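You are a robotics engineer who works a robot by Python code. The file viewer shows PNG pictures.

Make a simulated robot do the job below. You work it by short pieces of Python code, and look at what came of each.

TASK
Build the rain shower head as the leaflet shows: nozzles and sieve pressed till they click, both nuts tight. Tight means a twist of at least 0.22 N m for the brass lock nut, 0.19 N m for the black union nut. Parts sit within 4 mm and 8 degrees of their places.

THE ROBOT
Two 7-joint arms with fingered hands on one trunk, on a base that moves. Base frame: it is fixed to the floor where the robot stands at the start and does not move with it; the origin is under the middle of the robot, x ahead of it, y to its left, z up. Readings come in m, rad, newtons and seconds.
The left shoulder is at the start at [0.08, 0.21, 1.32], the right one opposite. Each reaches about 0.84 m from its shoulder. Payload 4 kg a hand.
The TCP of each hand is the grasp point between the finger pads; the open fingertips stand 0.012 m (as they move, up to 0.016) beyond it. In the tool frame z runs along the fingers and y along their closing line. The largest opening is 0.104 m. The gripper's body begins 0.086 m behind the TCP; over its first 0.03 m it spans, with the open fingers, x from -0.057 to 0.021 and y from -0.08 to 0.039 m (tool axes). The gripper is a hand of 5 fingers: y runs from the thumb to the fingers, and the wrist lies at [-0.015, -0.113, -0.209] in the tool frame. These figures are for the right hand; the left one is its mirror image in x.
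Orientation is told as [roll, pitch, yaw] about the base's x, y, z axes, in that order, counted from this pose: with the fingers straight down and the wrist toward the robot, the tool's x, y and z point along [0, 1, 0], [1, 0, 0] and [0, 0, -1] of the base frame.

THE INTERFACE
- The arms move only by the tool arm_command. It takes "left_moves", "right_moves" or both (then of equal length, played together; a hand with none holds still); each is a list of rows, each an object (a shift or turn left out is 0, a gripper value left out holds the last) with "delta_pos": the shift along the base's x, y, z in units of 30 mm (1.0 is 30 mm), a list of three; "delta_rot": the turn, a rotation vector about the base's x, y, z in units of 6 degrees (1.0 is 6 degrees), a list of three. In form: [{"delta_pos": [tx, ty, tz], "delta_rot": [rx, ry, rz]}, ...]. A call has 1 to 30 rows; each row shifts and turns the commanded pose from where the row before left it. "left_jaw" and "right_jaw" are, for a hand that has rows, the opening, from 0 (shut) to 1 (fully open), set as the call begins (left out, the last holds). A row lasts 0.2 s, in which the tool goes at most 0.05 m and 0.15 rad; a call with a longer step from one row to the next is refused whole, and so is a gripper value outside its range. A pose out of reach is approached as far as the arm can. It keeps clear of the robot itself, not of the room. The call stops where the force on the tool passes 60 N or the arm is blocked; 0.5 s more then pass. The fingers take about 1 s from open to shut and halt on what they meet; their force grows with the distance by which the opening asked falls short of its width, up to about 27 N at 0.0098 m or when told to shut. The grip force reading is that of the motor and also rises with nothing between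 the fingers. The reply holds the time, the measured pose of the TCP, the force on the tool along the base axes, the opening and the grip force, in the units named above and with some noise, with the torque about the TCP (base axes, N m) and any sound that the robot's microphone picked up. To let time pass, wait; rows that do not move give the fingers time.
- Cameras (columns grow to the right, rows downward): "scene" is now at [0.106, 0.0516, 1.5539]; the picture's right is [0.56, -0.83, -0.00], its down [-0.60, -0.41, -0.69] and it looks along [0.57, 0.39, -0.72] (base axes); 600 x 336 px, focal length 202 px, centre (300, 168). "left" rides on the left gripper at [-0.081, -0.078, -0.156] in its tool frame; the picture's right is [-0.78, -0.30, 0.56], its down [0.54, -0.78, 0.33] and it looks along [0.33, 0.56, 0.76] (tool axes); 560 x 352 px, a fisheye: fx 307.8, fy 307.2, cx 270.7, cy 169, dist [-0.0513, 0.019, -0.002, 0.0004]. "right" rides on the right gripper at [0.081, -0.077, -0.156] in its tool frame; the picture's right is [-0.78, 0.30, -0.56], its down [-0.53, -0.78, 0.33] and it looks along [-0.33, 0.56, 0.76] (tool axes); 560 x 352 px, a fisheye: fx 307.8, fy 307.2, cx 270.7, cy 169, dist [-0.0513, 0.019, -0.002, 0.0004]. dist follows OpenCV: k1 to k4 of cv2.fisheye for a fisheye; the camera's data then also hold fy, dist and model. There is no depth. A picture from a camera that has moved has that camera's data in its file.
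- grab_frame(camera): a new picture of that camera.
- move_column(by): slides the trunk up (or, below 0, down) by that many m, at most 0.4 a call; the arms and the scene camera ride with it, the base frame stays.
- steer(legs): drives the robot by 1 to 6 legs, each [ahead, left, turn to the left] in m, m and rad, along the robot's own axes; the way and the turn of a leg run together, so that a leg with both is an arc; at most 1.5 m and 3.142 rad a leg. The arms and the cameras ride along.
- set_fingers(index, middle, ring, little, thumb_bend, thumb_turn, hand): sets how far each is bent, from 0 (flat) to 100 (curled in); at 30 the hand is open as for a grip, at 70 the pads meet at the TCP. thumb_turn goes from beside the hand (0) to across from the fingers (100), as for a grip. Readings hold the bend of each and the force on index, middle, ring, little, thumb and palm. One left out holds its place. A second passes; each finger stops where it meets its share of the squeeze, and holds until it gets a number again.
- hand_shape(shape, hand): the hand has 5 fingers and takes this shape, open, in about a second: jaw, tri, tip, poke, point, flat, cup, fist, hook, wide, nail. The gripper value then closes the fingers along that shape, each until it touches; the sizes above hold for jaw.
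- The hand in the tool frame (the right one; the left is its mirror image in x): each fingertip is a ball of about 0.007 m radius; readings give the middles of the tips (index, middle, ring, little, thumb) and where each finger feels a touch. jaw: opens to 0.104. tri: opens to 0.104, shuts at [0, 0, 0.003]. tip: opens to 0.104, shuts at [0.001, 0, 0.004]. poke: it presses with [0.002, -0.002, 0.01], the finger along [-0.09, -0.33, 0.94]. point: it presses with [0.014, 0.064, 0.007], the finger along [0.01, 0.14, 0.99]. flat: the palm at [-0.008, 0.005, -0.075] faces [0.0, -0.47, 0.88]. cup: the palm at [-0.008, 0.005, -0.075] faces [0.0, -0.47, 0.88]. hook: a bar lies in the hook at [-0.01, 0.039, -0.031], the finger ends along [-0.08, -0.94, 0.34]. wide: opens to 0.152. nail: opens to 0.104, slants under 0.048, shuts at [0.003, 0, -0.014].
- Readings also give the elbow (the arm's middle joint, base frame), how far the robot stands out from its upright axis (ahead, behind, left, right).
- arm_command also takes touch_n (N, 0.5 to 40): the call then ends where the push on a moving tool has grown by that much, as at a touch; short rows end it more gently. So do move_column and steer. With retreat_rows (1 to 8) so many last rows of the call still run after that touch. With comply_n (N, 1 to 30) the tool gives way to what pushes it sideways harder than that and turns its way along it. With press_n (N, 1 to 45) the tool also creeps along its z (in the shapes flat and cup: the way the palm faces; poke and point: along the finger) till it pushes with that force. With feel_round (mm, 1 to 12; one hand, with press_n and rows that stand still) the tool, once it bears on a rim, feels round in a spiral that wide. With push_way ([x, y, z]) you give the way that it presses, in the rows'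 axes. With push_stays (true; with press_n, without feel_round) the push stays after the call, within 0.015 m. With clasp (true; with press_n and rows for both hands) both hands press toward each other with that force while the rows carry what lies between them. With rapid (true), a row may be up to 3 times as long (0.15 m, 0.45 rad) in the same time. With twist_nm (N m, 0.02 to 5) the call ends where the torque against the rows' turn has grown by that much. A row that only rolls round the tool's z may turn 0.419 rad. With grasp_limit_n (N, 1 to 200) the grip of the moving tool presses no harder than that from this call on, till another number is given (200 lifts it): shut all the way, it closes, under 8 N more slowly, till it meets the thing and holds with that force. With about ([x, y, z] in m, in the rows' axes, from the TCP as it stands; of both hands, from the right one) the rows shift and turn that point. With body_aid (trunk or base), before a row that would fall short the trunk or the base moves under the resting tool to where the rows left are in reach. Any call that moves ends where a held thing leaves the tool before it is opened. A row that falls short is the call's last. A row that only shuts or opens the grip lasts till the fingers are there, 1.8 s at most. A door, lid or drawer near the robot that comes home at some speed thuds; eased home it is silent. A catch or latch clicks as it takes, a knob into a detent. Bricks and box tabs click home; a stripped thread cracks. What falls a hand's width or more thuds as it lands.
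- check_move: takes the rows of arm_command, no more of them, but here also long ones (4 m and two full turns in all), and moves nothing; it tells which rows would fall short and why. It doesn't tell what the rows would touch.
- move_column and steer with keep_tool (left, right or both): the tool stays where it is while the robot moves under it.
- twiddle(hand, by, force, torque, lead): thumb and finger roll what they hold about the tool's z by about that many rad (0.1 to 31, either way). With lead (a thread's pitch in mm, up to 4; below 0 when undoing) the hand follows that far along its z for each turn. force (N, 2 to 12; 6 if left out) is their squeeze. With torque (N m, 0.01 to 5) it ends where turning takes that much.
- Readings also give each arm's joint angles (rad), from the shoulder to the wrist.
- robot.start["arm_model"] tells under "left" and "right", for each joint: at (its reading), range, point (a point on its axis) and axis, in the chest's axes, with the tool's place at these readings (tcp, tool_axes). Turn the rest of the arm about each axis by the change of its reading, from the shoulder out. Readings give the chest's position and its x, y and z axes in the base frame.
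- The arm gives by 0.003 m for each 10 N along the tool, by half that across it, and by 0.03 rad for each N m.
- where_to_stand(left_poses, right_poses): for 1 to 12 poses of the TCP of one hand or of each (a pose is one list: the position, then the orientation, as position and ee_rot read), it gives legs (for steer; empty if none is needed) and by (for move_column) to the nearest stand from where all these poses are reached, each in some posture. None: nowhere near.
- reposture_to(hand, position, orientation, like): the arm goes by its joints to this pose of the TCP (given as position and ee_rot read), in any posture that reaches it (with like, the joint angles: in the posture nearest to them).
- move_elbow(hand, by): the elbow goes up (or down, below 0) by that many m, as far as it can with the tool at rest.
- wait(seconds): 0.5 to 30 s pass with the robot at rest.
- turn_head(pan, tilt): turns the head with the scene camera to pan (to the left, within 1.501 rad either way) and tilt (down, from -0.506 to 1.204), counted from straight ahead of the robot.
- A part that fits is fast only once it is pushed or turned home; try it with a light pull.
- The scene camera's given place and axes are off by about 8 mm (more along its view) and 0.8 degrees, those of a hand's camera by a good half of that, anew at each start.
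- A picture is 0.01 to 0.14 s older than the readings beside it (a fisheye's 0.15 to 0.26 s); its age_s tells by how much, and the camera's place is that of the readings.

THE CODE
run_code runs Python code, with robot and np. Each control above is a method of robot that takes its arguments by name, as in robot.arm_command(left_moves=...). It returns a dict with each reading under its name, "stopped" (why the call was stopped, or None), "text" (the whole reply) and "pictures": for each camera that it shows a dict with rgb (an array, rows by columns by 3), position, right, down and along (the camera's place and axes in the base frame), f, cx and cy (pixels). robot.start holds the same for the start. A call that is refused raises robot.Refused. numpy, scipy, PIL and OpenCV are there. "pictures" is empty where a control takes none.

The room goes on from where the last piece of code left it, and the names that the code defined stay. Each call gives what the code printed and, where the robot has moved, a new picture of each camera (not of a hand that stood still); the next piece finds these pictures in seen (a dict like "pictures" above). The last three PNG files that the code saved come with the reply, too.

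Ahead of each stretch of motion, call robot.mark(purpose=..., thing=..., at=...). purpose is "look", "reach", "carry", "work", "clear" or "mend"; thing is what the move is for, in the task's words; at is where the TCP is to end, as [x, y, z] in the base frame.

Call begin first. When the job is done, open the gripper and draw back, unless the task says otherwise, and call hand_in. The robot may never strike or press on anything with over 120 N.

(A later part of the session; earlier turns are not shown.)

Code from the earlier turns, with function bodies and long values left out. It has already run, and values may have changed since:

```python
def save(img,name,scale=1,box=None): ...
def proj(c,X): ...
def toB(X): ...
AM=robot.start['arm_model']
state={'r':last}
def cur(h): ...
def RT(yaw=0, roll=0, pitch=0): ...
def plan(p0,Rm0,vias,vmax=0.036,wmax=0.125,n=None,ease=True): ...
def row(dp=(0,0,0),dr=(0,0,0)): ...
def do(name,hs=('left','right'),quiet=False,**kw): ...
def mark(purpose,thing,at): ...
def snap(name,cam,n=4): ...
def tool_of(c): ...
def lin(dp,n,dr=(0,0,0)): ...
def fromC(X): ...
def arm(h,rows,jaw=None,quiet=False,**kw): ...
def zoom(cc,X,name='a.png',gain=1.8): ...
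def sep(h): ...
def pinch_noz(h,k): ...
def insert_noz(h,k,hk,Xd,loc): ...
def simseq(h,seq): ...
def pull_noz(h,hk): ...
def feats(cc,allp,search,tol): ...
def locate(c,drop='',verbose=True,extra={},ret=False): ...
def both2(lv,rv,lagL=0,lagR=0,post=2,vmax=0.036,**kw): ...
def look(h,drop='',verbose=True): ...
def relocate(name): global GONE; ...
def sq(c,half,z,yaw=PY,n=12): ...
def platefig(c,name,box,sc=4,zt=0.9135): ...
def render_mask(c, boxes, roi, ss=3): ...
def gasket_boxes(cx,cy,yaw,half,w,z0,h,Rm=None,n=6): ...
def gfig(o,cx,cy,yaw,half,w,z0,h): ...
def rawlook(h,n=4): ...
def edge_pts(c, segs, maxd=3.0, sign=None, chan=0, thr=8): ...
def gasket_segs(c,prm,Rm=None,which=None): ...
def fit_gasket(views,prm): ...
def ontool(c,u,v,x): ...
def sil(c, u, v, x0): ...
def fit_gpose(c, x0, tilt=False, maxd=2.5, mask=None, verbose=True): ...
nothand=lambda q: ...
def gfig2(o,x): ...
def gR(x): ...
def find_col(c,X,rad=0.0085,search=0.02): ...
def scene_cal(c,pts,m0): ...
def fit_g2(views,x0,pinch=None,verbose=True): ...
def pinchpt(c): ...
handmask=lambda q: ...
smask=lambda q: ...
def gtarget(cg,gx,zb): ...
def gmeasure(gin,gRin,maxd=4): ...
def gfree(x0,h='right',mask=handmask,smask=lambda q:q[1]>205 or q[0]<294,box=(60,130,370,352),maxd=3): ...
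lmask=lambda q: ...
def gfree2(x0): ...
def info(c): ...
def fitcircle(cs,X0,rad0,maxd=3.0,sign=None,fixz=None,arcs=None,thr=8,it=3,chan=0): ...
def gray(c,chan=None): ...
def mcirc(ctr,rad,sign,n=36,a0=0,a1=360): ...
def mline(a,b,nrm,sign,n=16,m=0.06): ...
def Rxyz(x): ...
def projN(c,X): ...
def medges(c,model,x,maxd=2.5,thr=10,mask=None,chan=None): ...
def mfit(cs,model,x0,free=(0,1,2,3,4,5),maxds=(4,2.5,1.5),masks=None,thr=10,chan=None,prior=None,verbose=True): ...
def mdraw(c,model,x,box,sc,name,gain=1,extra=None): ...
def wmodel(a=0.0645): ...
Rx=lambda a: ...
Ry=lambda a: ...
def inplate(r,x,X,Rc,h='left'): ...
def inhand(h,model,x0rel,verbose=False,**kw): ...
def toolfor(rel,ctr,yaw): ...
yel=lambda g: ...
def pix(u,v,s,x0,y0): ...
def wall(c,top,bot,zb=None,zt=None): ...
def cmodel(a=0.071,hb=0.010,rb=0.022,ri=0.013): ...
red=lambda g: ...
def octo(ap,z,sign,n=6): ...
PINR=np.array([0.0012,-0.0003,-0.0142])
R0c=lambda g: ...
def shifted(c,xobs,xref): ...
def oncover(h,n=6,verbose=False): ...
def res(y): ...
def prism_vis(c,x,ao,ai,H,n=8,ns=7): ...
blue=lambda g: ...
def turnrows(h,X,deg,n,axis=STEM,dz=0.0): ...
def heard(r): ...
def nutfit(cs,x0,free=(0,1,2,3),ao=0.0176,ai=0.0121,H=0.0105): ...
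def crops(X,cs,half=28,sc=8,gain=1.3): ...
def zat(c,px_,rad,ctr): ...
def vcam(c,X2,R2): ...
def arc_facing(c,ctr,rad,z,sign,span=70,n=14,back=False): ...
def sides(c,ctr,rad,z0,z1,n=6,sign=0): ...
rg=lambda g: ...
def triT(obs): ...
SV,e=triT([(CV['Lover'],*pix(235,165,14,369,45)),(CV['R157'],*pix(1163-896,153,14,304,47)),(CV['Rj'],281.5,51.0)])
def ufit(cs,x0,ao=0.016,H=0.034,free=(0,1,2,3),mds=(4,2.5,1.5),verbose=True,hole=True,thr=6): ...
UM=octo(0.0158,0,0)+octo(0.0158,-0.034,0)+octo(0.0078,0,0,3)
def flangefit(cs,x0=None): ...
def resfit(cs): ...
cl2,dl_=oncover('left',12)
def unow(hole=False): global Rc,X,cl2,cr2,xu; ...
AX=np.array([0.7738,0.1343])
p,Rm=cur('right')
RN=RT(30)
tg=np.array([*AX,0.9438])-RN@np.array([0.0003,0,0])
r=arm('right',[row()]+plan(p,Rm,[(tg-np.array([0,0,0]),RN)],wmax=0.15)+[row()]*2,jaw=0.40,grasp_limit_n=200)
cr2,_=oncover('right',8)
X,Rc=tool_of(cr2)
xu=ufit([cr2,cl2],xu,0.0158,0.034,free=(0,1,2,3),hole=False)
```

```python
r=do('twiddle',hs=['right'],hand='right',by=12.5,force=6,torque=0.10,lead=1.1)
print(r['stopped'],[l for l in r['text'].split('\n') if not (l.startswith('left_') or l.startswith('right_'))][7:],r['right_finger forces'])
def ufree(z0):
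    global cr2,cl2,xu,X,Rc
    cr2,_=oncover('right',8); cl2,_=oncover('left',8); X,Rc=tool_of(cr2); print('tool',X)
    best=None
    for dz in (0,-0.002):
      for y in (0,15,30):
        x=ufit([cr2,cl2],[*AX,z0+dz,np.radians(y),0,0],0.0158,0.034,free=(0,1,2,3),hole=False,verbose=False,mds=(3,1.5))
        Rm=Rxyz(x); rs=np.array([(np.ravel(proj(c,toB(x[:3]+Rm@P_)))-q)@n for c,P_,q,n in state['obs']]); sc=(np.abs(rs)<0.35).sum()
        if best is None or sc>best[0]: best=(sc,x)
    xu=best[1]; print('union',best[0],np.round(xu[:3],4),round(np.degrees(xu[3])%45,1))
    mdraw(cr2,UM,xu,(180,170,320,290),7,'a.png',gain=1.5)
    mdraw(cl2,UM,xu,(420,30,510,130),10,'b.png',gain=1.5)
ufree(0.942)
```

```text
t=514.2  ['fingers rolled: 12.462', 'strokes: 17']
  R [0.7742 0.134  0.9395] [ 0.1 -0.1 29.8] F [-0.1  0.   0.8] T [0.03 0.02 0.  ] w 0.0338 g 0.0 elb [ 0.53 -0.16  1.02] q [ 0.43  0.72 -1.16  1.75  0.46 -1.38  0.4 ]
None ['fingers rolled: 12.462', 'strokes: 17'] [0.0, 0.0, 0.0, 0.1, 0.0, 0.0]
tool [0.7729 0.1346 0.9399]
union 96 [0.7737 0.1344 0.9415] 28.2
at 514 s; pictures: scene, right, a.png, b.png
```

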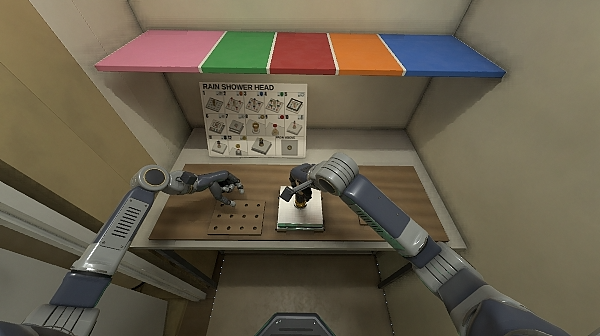

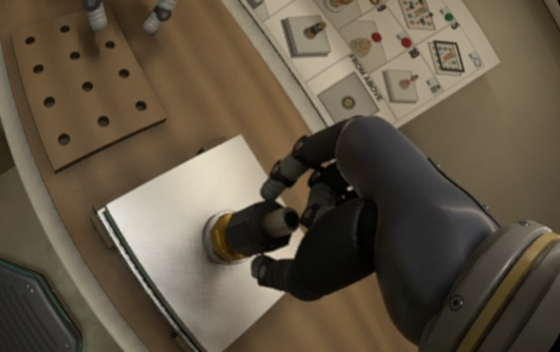

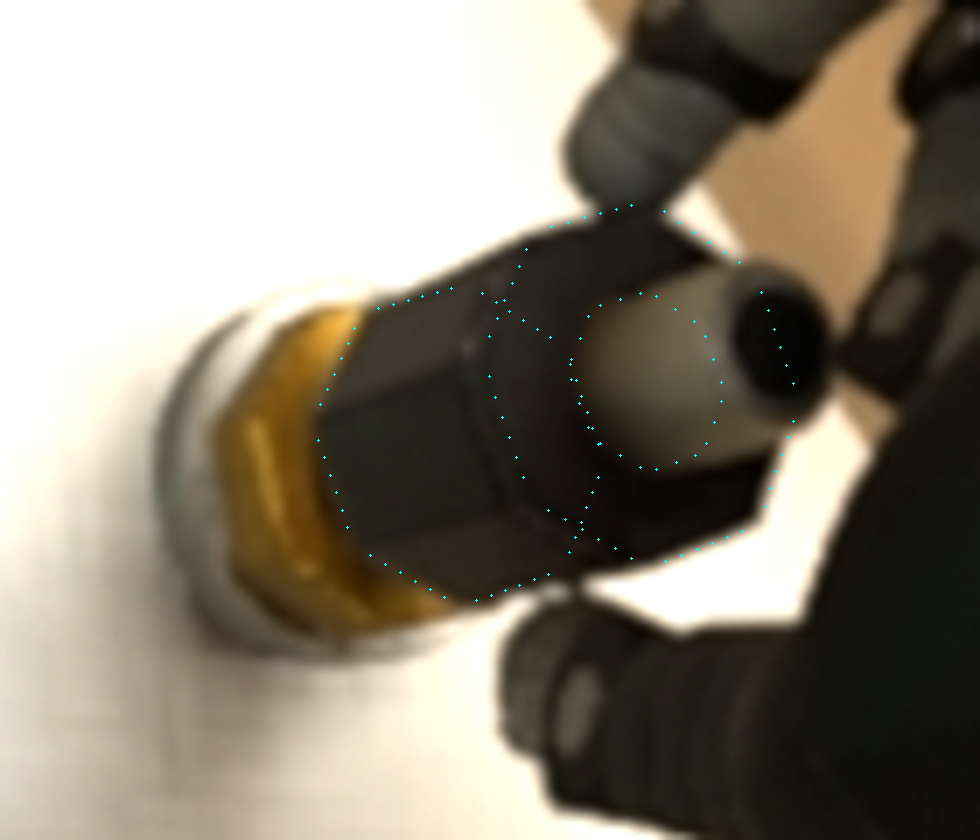

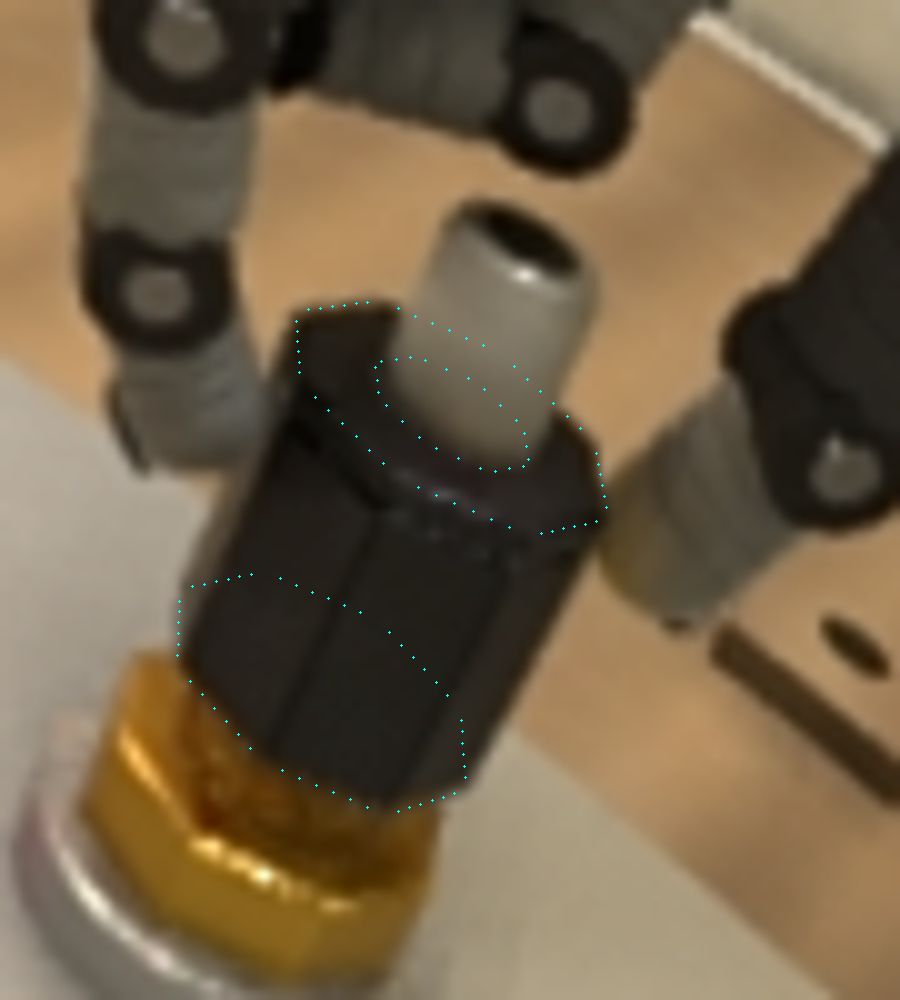

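```python
r=do('twiddle',hs=['right'],hand='right',by=9.0,force=7,torque=0.10,lead=0.8)
print(r['stopped'],[l for l in r['text'].split('\n') if not (l.startswith('left_') or l.startswith('right_'))][7:],r['right_finger forces'])
ufree(0.940)
```

```text
t=536.8 STOP: the twist at the wrist rose to the torque asked for ['fingers rolled: 6.912', 'strokes: 10']
  R [0.7737 0.1335 0.9389] [ 0.1 -0.1 29.8] F [ 0.1 -0.4  0.3] T [ 0.    0.03 -0.02] w 0.0362 g 0.2 elb [ 0.53 -0.16  1.02] q [ 0.43  0.71 -1.16  1.75  0.46 -1.38  0.4 ]
the twist at the wrist rose to the torque asked for ['fingers rolled: 6.912', 'strokes: 10', 'stopped: the twist at the wrist rose to the torque asked for'] [0.1, 0.1, 0.0, 0.0, 0.0, 0.0]
tool [0.7732 0.1341 0.9395]
union 99 [0.7739 0.1344 0.9395] 6.7
at 537 s; pictures: scene, a.png, b.png
```

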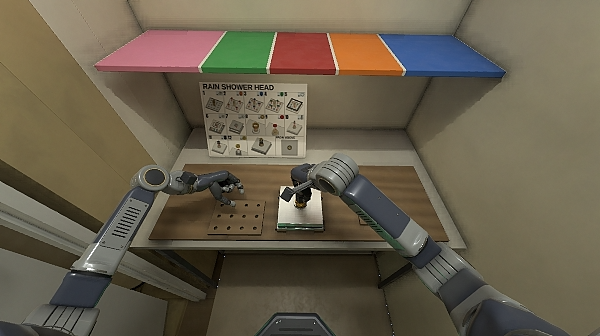

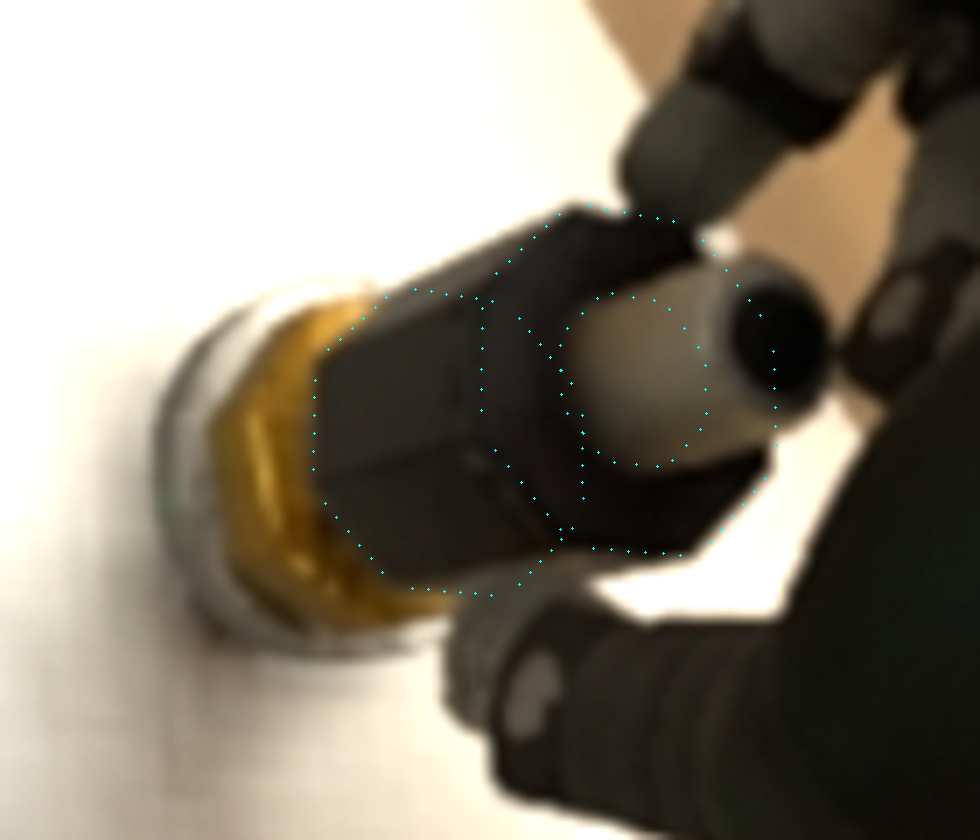

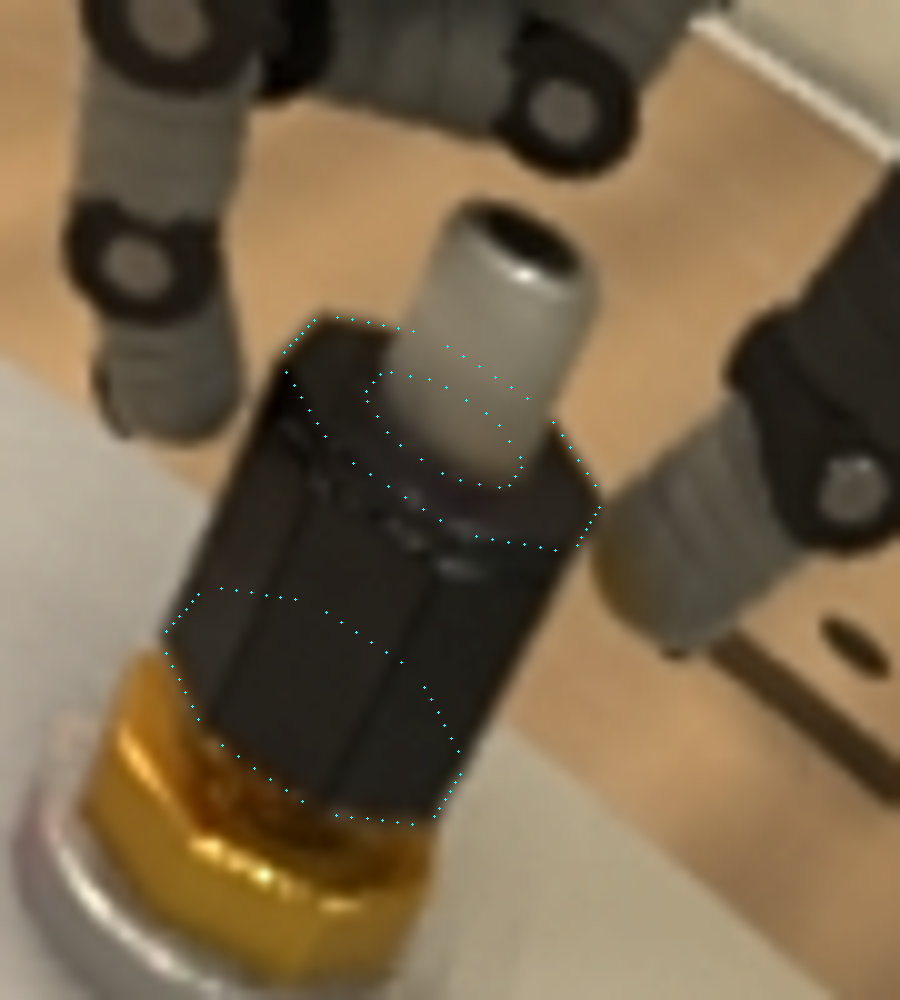

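```python
import inspect
print(cur('right'), AX)
```

```text
(array([0.7737, 0.1335, 0.9389]), array([[-0.4969,  0.8678,  0.0004],
       [ 0.8678,  0.4969,  0.0014],
       [ 0.001 ,  0.001 , -1.    ]])) [0.7738 0.1343]
at 537 s; pictures: none, as the robot has not moved
```

```python
ufree(0.9395)
r=state['r']; print(r['text'][-2500:])
print(np.round(r['right_joint angles'],2), AM['right']['range'])
inplate(r,xu,X,Rc,'right')
cs=snap('S20','scene'); save(cs['rgb'],'c.png',2)
```

```text
tool [0.7732 0.1341 0.9395]
union 101 [0.7738 0.1344 0.9395] 6.8
clock: 536.8
left_position: [0.5762, 0.6249, 0.9043]
left_ee_rot: [-0.608, 0.003, 0.07]
left_wrist_force: [-0.7, -0.4, -0.4]
left_mean force: [0.04, 0.1, 0.0]
left_torque: [0.02, 0.01, 0.04]
left_grip_width: 0.0347
left_gripper_force: 0.0
left_shape: tip
left_bend: [56.0, 93.0, 95.0, 96.0, 56.0, 100.0]
left_finger forces: [0.1, 0.0, 0.0, 0.1, 0.0, 0.0]
left_fingertips: [[-0.0006, 0.0248, 0.0045], [0.0091, -0.0041, -0.0468], [0.0251, -0.0078, -0.0564], [0.0369, -0.0092, -0.0617], [-0.0003, -0.0253, 0.0032]]
left_joint angles: [1.197, 0.738, -1.299, 1.461, 1.408, -1.157, -0.159]
left_elbow: [0.1687, 0.6687, 1.024]
right_position: [0.6546, 0.4335, 0.9389]
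right_ee_rot: [0.001, -0.001, 0.934]
right_wrist_force: [0.2, -0.3, 0.3]
right_mean force: [-0.1, -0.26, -0.1]
right_torque: [-0.01, 0.03, -0.02]
right_grip_width: 0.0362
right_gripper_force: 0.2
right_shape: tip
right_bend: [55.0, 96.0, 97.0, 99.0, 57.0, 100.0]
right_finger forces: [0.1, 0.1, 0.0, 0.0, 0.0, 0.0]
right_fingertips: [[0.0003, 0.0256, 0.0046], [-0.0097, -0.0033, -0.0513], [-0.0248, -0.0058, -0.0593], [-0.0371, -0.0067, -0.0661], [-0.0016, -0.0262, 0.0032]]
right_joint angles: [0.431, 0.714, -1.161, 1.752, 0.456, -1.375, 0.396]
right_elbow: [0.5519, 0.0665, 1.02]
trunk travel left (down, up): [-0.625, 0.215]
robot x, y, heading: [0.2061, 0.249, 0.421]
stands out: [0.555, 0.27, 0.468, 0.377]
chest position: [0.2067, 0.2479, 1.249]
chest axes: [[0.9153, 0.4028, -0.0024], [-0.4028, 0.9153, -0.0007], [0.0019, 0.0016, 1.0]]
head pan, tilt: [-0.002, 0.85]
fingers rolled: 6.912
strokes: 10
stopped: the twist at the wrist rose to the torque asked for
[ 0.43  0.71 -1.16  1.75  0.46 -1.38  0.4 ] [[-1.8675, 1.8675], [-1.15192, 2.16421], [-2.56563, 2.56563], [0.03491, 2.56563], [-2.86234, 2.86234], [-2.00713, 2.00713], [-3.00197, 3.00197]]
 tips [array([22.7, 10. , -4.6]), array([  0. , -10.6,  51.2]), array([-24.2, -12. ,  -3.3])]  touch []
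at 537 s; pictures: a.png, b.png, c.png
```

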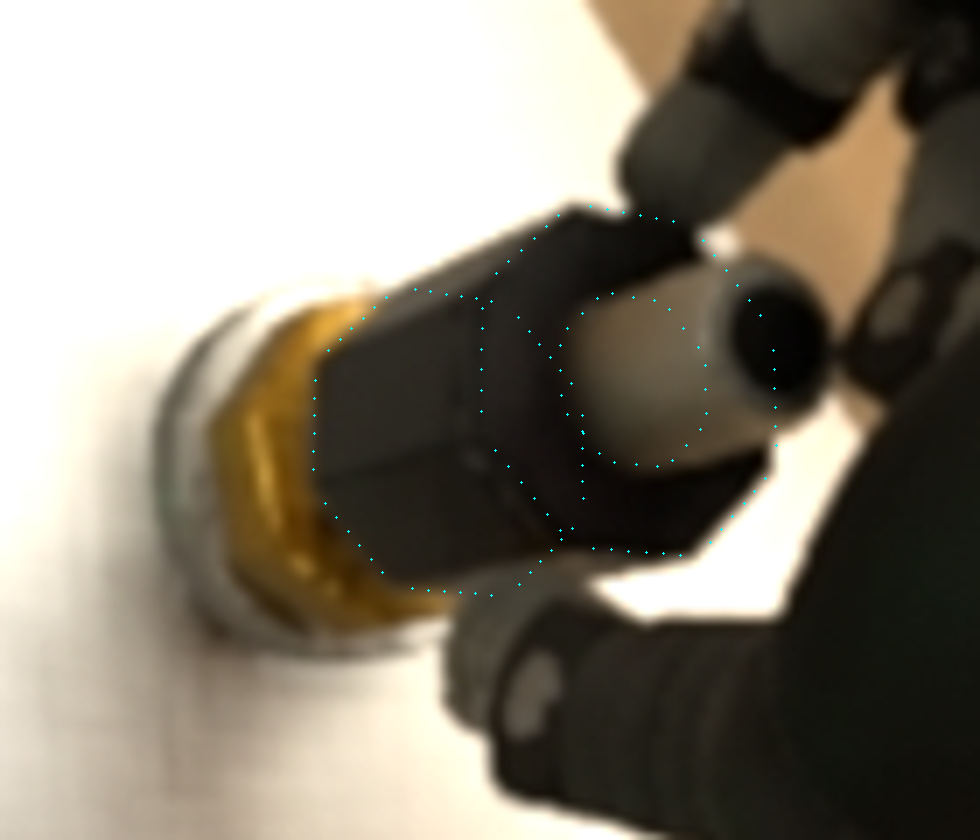

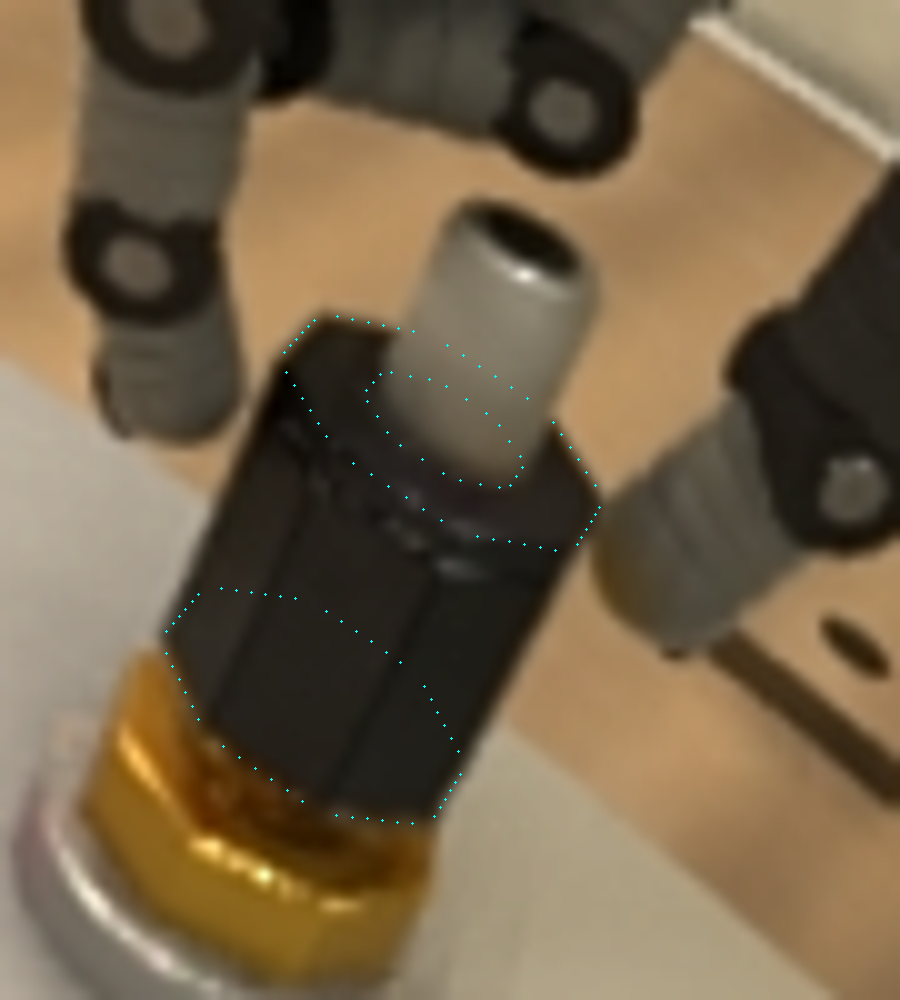

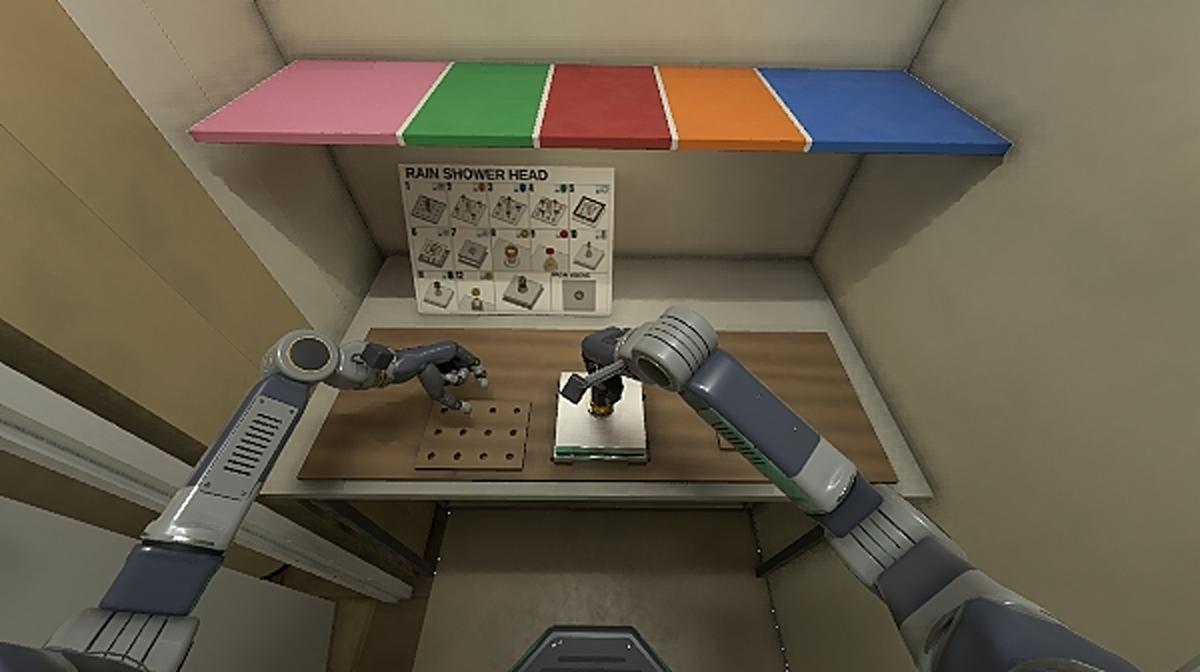

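```python
mark('work','black union nut',[*AX,0.9385])
X0,R_=cur('right')
rows=plan(np.array([0.7734,0.1340,0.9393]),R_,[([0.7741,0.1347,0.9383],RT(51.0))])+[row()]*1
r=arm('right',rows)
r=arm('right',[row()]*7,jaw=0,grasp_limit_n=200)
print(r['right_finger forces'],r['right_torque'],r['right_mean force'])
ufree(0.9395); inplate(r,xu,X,Rc,'right')
```

```text
t=538.4  
  R [0.7741 0.1341 0.9388] [-0.4  0.2 51.2] F [ 0.2  0.1 -0.5] T [-0.02  0.02 -0.02] w 0.0371 g 0.1 elb [ 0.54 -0.18  1.03] q [ 0.48  0.78 -1.15  1.67  0.78 -1.28 -0.05]
t=540.5  
  R [0.7738 0.1337 0.9386] [-0.3  0.1 51.2] F [-2.2 -0.3 -0.5] T [ 0.01 -0.04  0.  ] w 0.0231 g 27.6 elb [ 0.54 -0.18  1.03] q [ 0.49  0.78 -1.15  1.67  0.78 -1.28 -0.05]
[25.4, 0.1, 0.0, 0.0, 27.1, 0.1] [0.02, -0.03, 0.0] [-0.57, -0.59, 0.31]
tool [0.7736 0.1348 0.9377]
union 66 [0.7746 0.1345 0.9386] 4.8
 tips [array([12.1, 14.5, -4.8]), array([ 3.1, -5.8, 58.4]), array([-15.7, -14.7,  -3.8])]  touch [array([10.5, 11.2, -5.4]), None, None, None, array([-12.4, -12. ,  -3.6])]
at 541 s; pictures: scene, right, a.png, b.png
```

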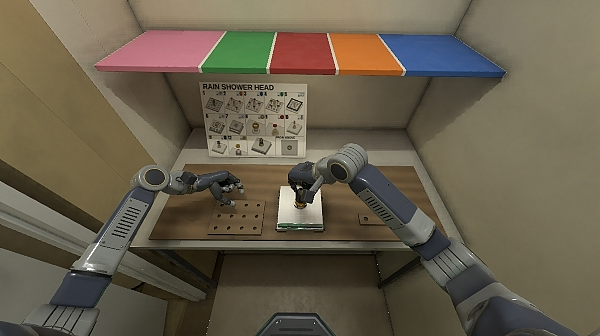

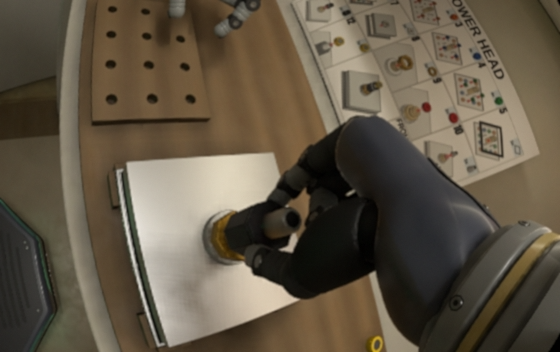

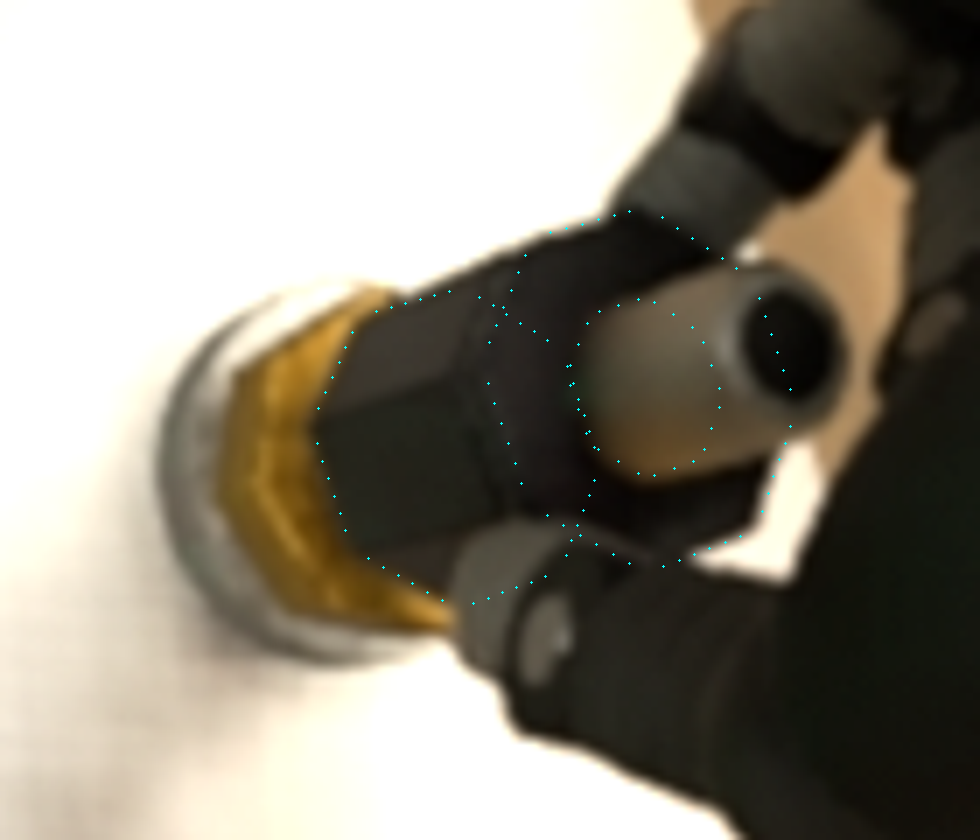

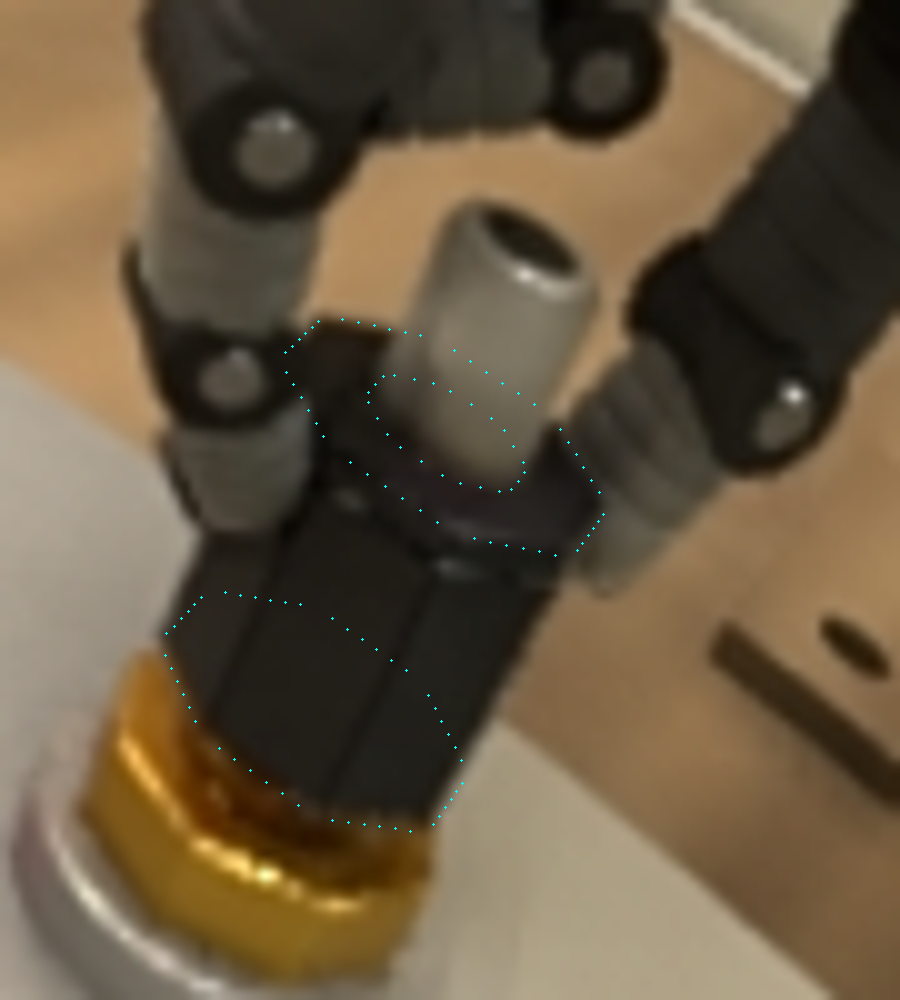

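```python
X0,_=cur('right')
r=arm('right',turnrows('right',np.array([*AX,X0[2]]),-32,16,axis=AX)+[row()]*2,twist_nm=0.25)
print(r['stopped'],r['right_finger forces'],r['right_torque'],r.get('right_mean force'),heard(r))
print([k for k in r if 'torq' in k or 'twist' in k])
ufree(0.9395); inplate(r,xu,X,Rc,'right')
```

```text
t=543.3 STOP: stopped in row 8 (right hand): the torque grew by the amount asked; the commanded pose is now the measured one 
  R [0.7742 0.1357 0.9372] [ 0.1  0.  37.4] F [-0.3  1.   0.6] T [0.04 0.   0.25] w 0.0231 g 27.0 elb [ 0.53 -0.17  1.02] q [ 0.46  0.74 -1.17  1.73  0.57 -1.33  0.25]
stopped in row 8 (right hand): the torque grew by the amount asked; the commanded pose is now the measured one [27.1, 0.0, 0.1, 0.1, 26.8, 0.0] [0.04, 0.02, 0.25] None []
['left_torque', 'right_torque']
tool [0.773 0.136 0.938]
union 88 [0.7739 0.1342 0.9393] 4.1
 tips [array([14.5, 13.3, -5.2]), array([ 2. , -5.6, 57.9]), array([-16.9, -13.6,  -4.2])]  touch [array([12.7, 10.4, -5.3]), None, None, None, array([-12.6,  -9.6,  -4.2])]
at 543 s; pictures: scene, right, a.png, b.png
```

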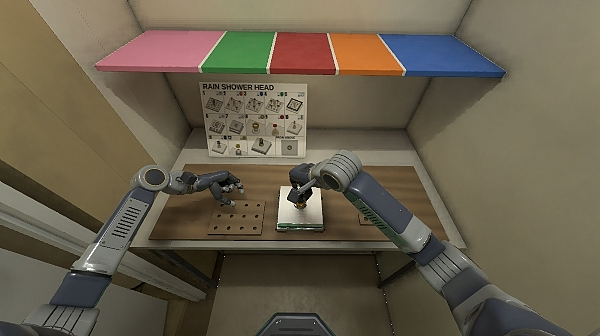

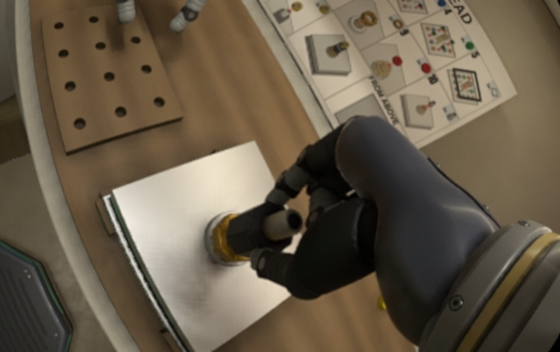

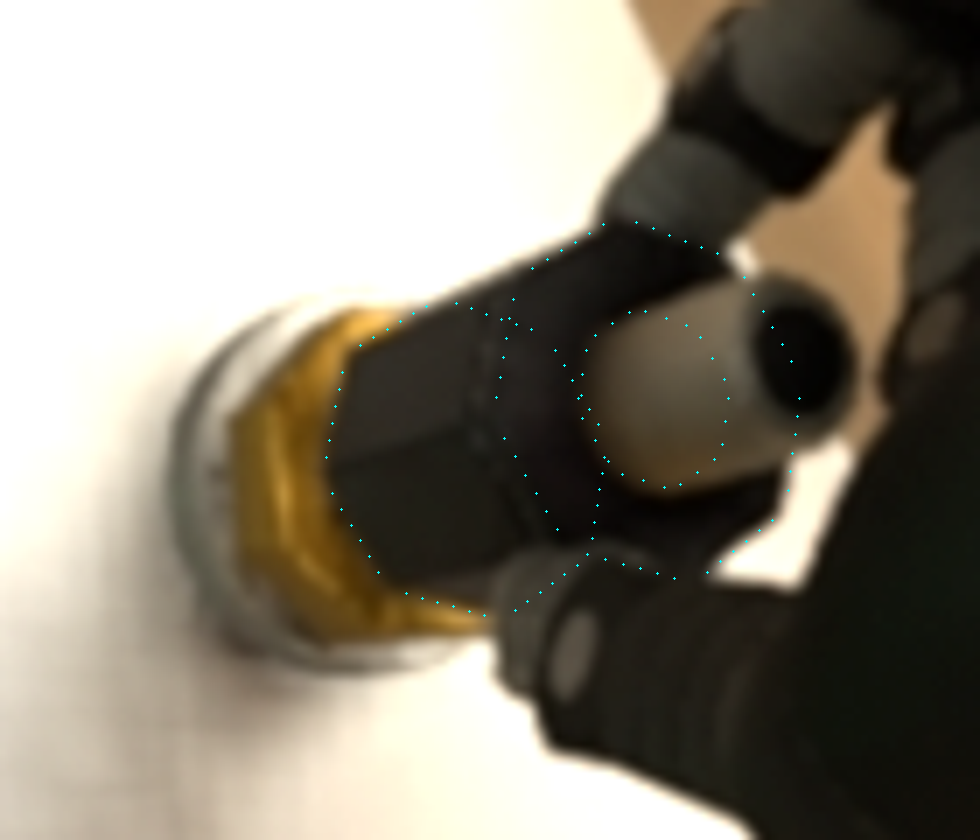

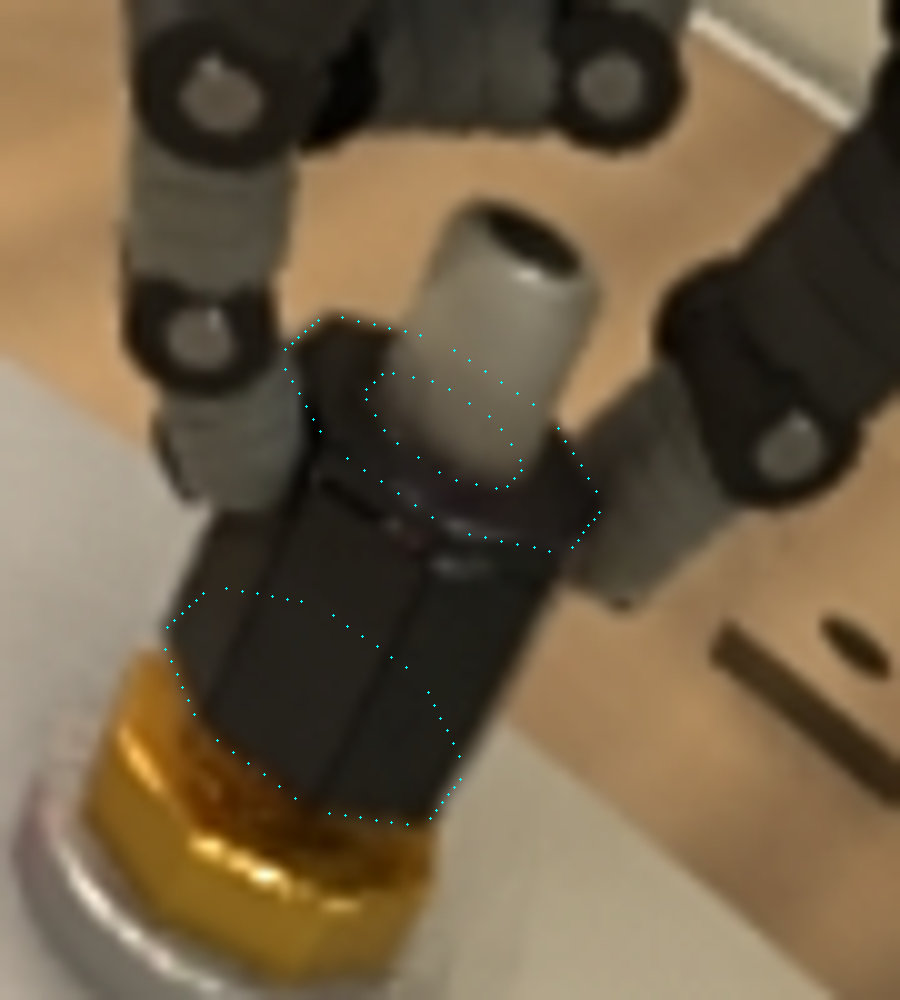

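```python
g=robot.grab_frame(camera='right'); print([k for k in g if k!='pictures'])
if 'right_torque' in g:
    T=[g['right_torque']]+[robot.grab_frame(camera='right')['right_torque'] for i in range(5)]
    print(T,np.mean(T,axis=0))
else:
    r=do('wait',hs=['right'],seconds=0.5); print(r['right_torque'])
```

```text
['stopped', 'text', 'taken']
t=543.8  
  R [0.7743 0.1356 0.9372] [ 0.1  0.  37.4] F [ 0.3 -0.3 -0.1] T [0.04 0.02 0.32] w 0.0231 g 25.9 elb [ 0.53 -0.17  1.02] q [ 0.46  0.74 -1.17  1.73  0.57 -1.33  0.25]
[0.03, 0.03, 0.32]
at 544 s; pictures: scene
```

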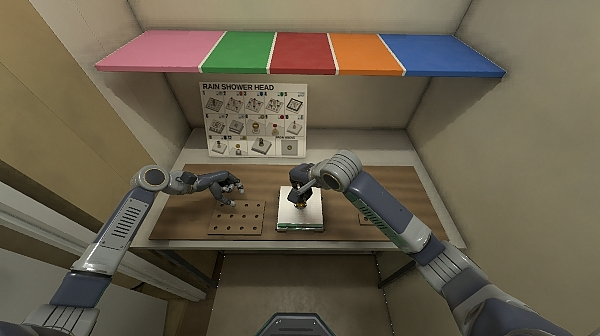

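```python
import types
fs=[k for k,v in globals().items() if isinstance(v,types.FunctionType) and v.__module__==arm.__module__]
print(fs)
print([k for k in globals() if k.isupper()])
c=rawlook('right',8); save(c['rgb'],'a.png',5,(260,0,520,180))
import os
print(sorted(os.listdir('.'))[:80])
print(SV, PINR)
```

```text
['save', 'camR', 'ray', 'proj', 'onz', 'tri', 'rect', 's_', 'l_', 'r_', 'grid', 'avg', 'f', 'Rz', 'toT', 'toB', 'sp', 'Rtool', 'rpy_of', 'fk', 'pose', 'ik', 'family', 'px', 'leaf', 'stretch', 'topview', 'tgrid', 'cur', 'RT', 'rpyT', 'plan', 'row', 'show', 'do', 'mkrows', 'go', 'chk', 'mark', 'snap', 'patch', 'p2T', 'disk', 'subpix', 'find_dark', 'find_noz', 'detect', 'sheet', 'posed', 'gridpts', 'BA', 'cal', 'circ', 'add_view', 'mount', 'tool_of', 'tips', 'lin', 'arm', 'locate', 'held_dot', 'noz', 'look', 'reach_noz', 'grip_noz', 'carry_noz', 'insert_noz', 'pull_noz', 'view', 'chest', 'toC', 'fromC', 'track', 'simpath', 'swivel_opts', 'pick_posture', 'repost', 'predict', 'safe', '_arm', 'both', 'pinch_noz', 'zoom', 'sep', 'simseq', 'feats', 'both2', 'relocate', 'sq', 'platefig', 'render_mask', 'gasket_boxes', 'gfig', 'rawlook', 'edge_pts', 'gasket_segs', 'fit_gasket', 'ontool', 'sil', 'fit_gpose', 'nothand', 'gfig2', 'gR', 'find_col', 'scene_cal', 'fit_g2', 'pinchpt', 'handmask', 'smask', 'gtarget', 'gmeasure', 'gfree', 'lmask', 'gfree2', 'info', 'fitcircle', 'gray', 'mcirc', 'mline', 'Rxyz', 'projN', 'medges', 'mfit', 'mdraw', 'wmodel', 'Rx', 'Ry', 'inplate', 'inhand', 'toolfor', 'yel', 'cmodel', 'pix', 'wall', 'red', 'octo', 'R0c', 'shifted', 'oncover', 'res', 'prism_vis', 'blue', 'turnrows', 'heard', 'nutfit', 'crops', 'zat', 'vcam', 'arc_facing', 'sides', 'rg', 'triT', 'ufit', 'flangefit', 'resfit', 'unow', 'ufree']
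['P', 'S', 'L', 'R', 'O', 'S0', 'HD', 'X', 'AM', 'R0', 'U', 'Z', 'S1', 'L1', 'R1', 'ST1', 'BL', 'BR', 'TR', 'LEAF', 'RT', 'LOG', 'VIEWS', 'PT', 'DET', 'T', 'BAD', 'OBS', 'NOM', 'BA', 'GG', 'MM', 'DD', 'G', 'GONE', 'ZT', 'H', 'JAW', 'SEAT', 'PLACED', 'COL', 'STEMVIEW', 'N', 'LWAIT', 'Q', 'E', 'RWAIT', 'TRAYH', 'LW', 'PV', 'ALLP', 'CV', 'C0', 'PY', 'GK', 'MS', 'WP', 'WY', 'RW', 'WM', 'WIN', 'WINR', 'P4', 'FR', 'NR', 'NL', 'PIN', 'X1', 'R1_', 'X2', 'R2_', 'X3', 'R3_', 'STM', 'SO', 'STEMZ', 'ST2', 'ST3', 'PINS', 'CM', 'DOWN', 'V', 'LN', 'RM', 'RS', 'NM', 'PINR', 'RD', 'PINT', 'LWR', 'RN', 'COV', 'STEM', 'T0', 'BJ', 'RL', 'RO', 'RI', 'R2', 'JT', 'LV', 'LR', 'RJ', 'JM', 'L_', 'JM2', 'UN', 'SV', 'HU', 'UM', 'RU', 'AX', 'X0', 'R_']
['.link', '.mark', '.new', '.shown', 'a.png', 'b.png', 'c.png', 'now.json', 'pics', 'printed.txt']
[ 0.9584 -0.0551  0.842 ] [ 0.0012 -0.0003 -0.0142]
at 544 s; pictures: a.png
```

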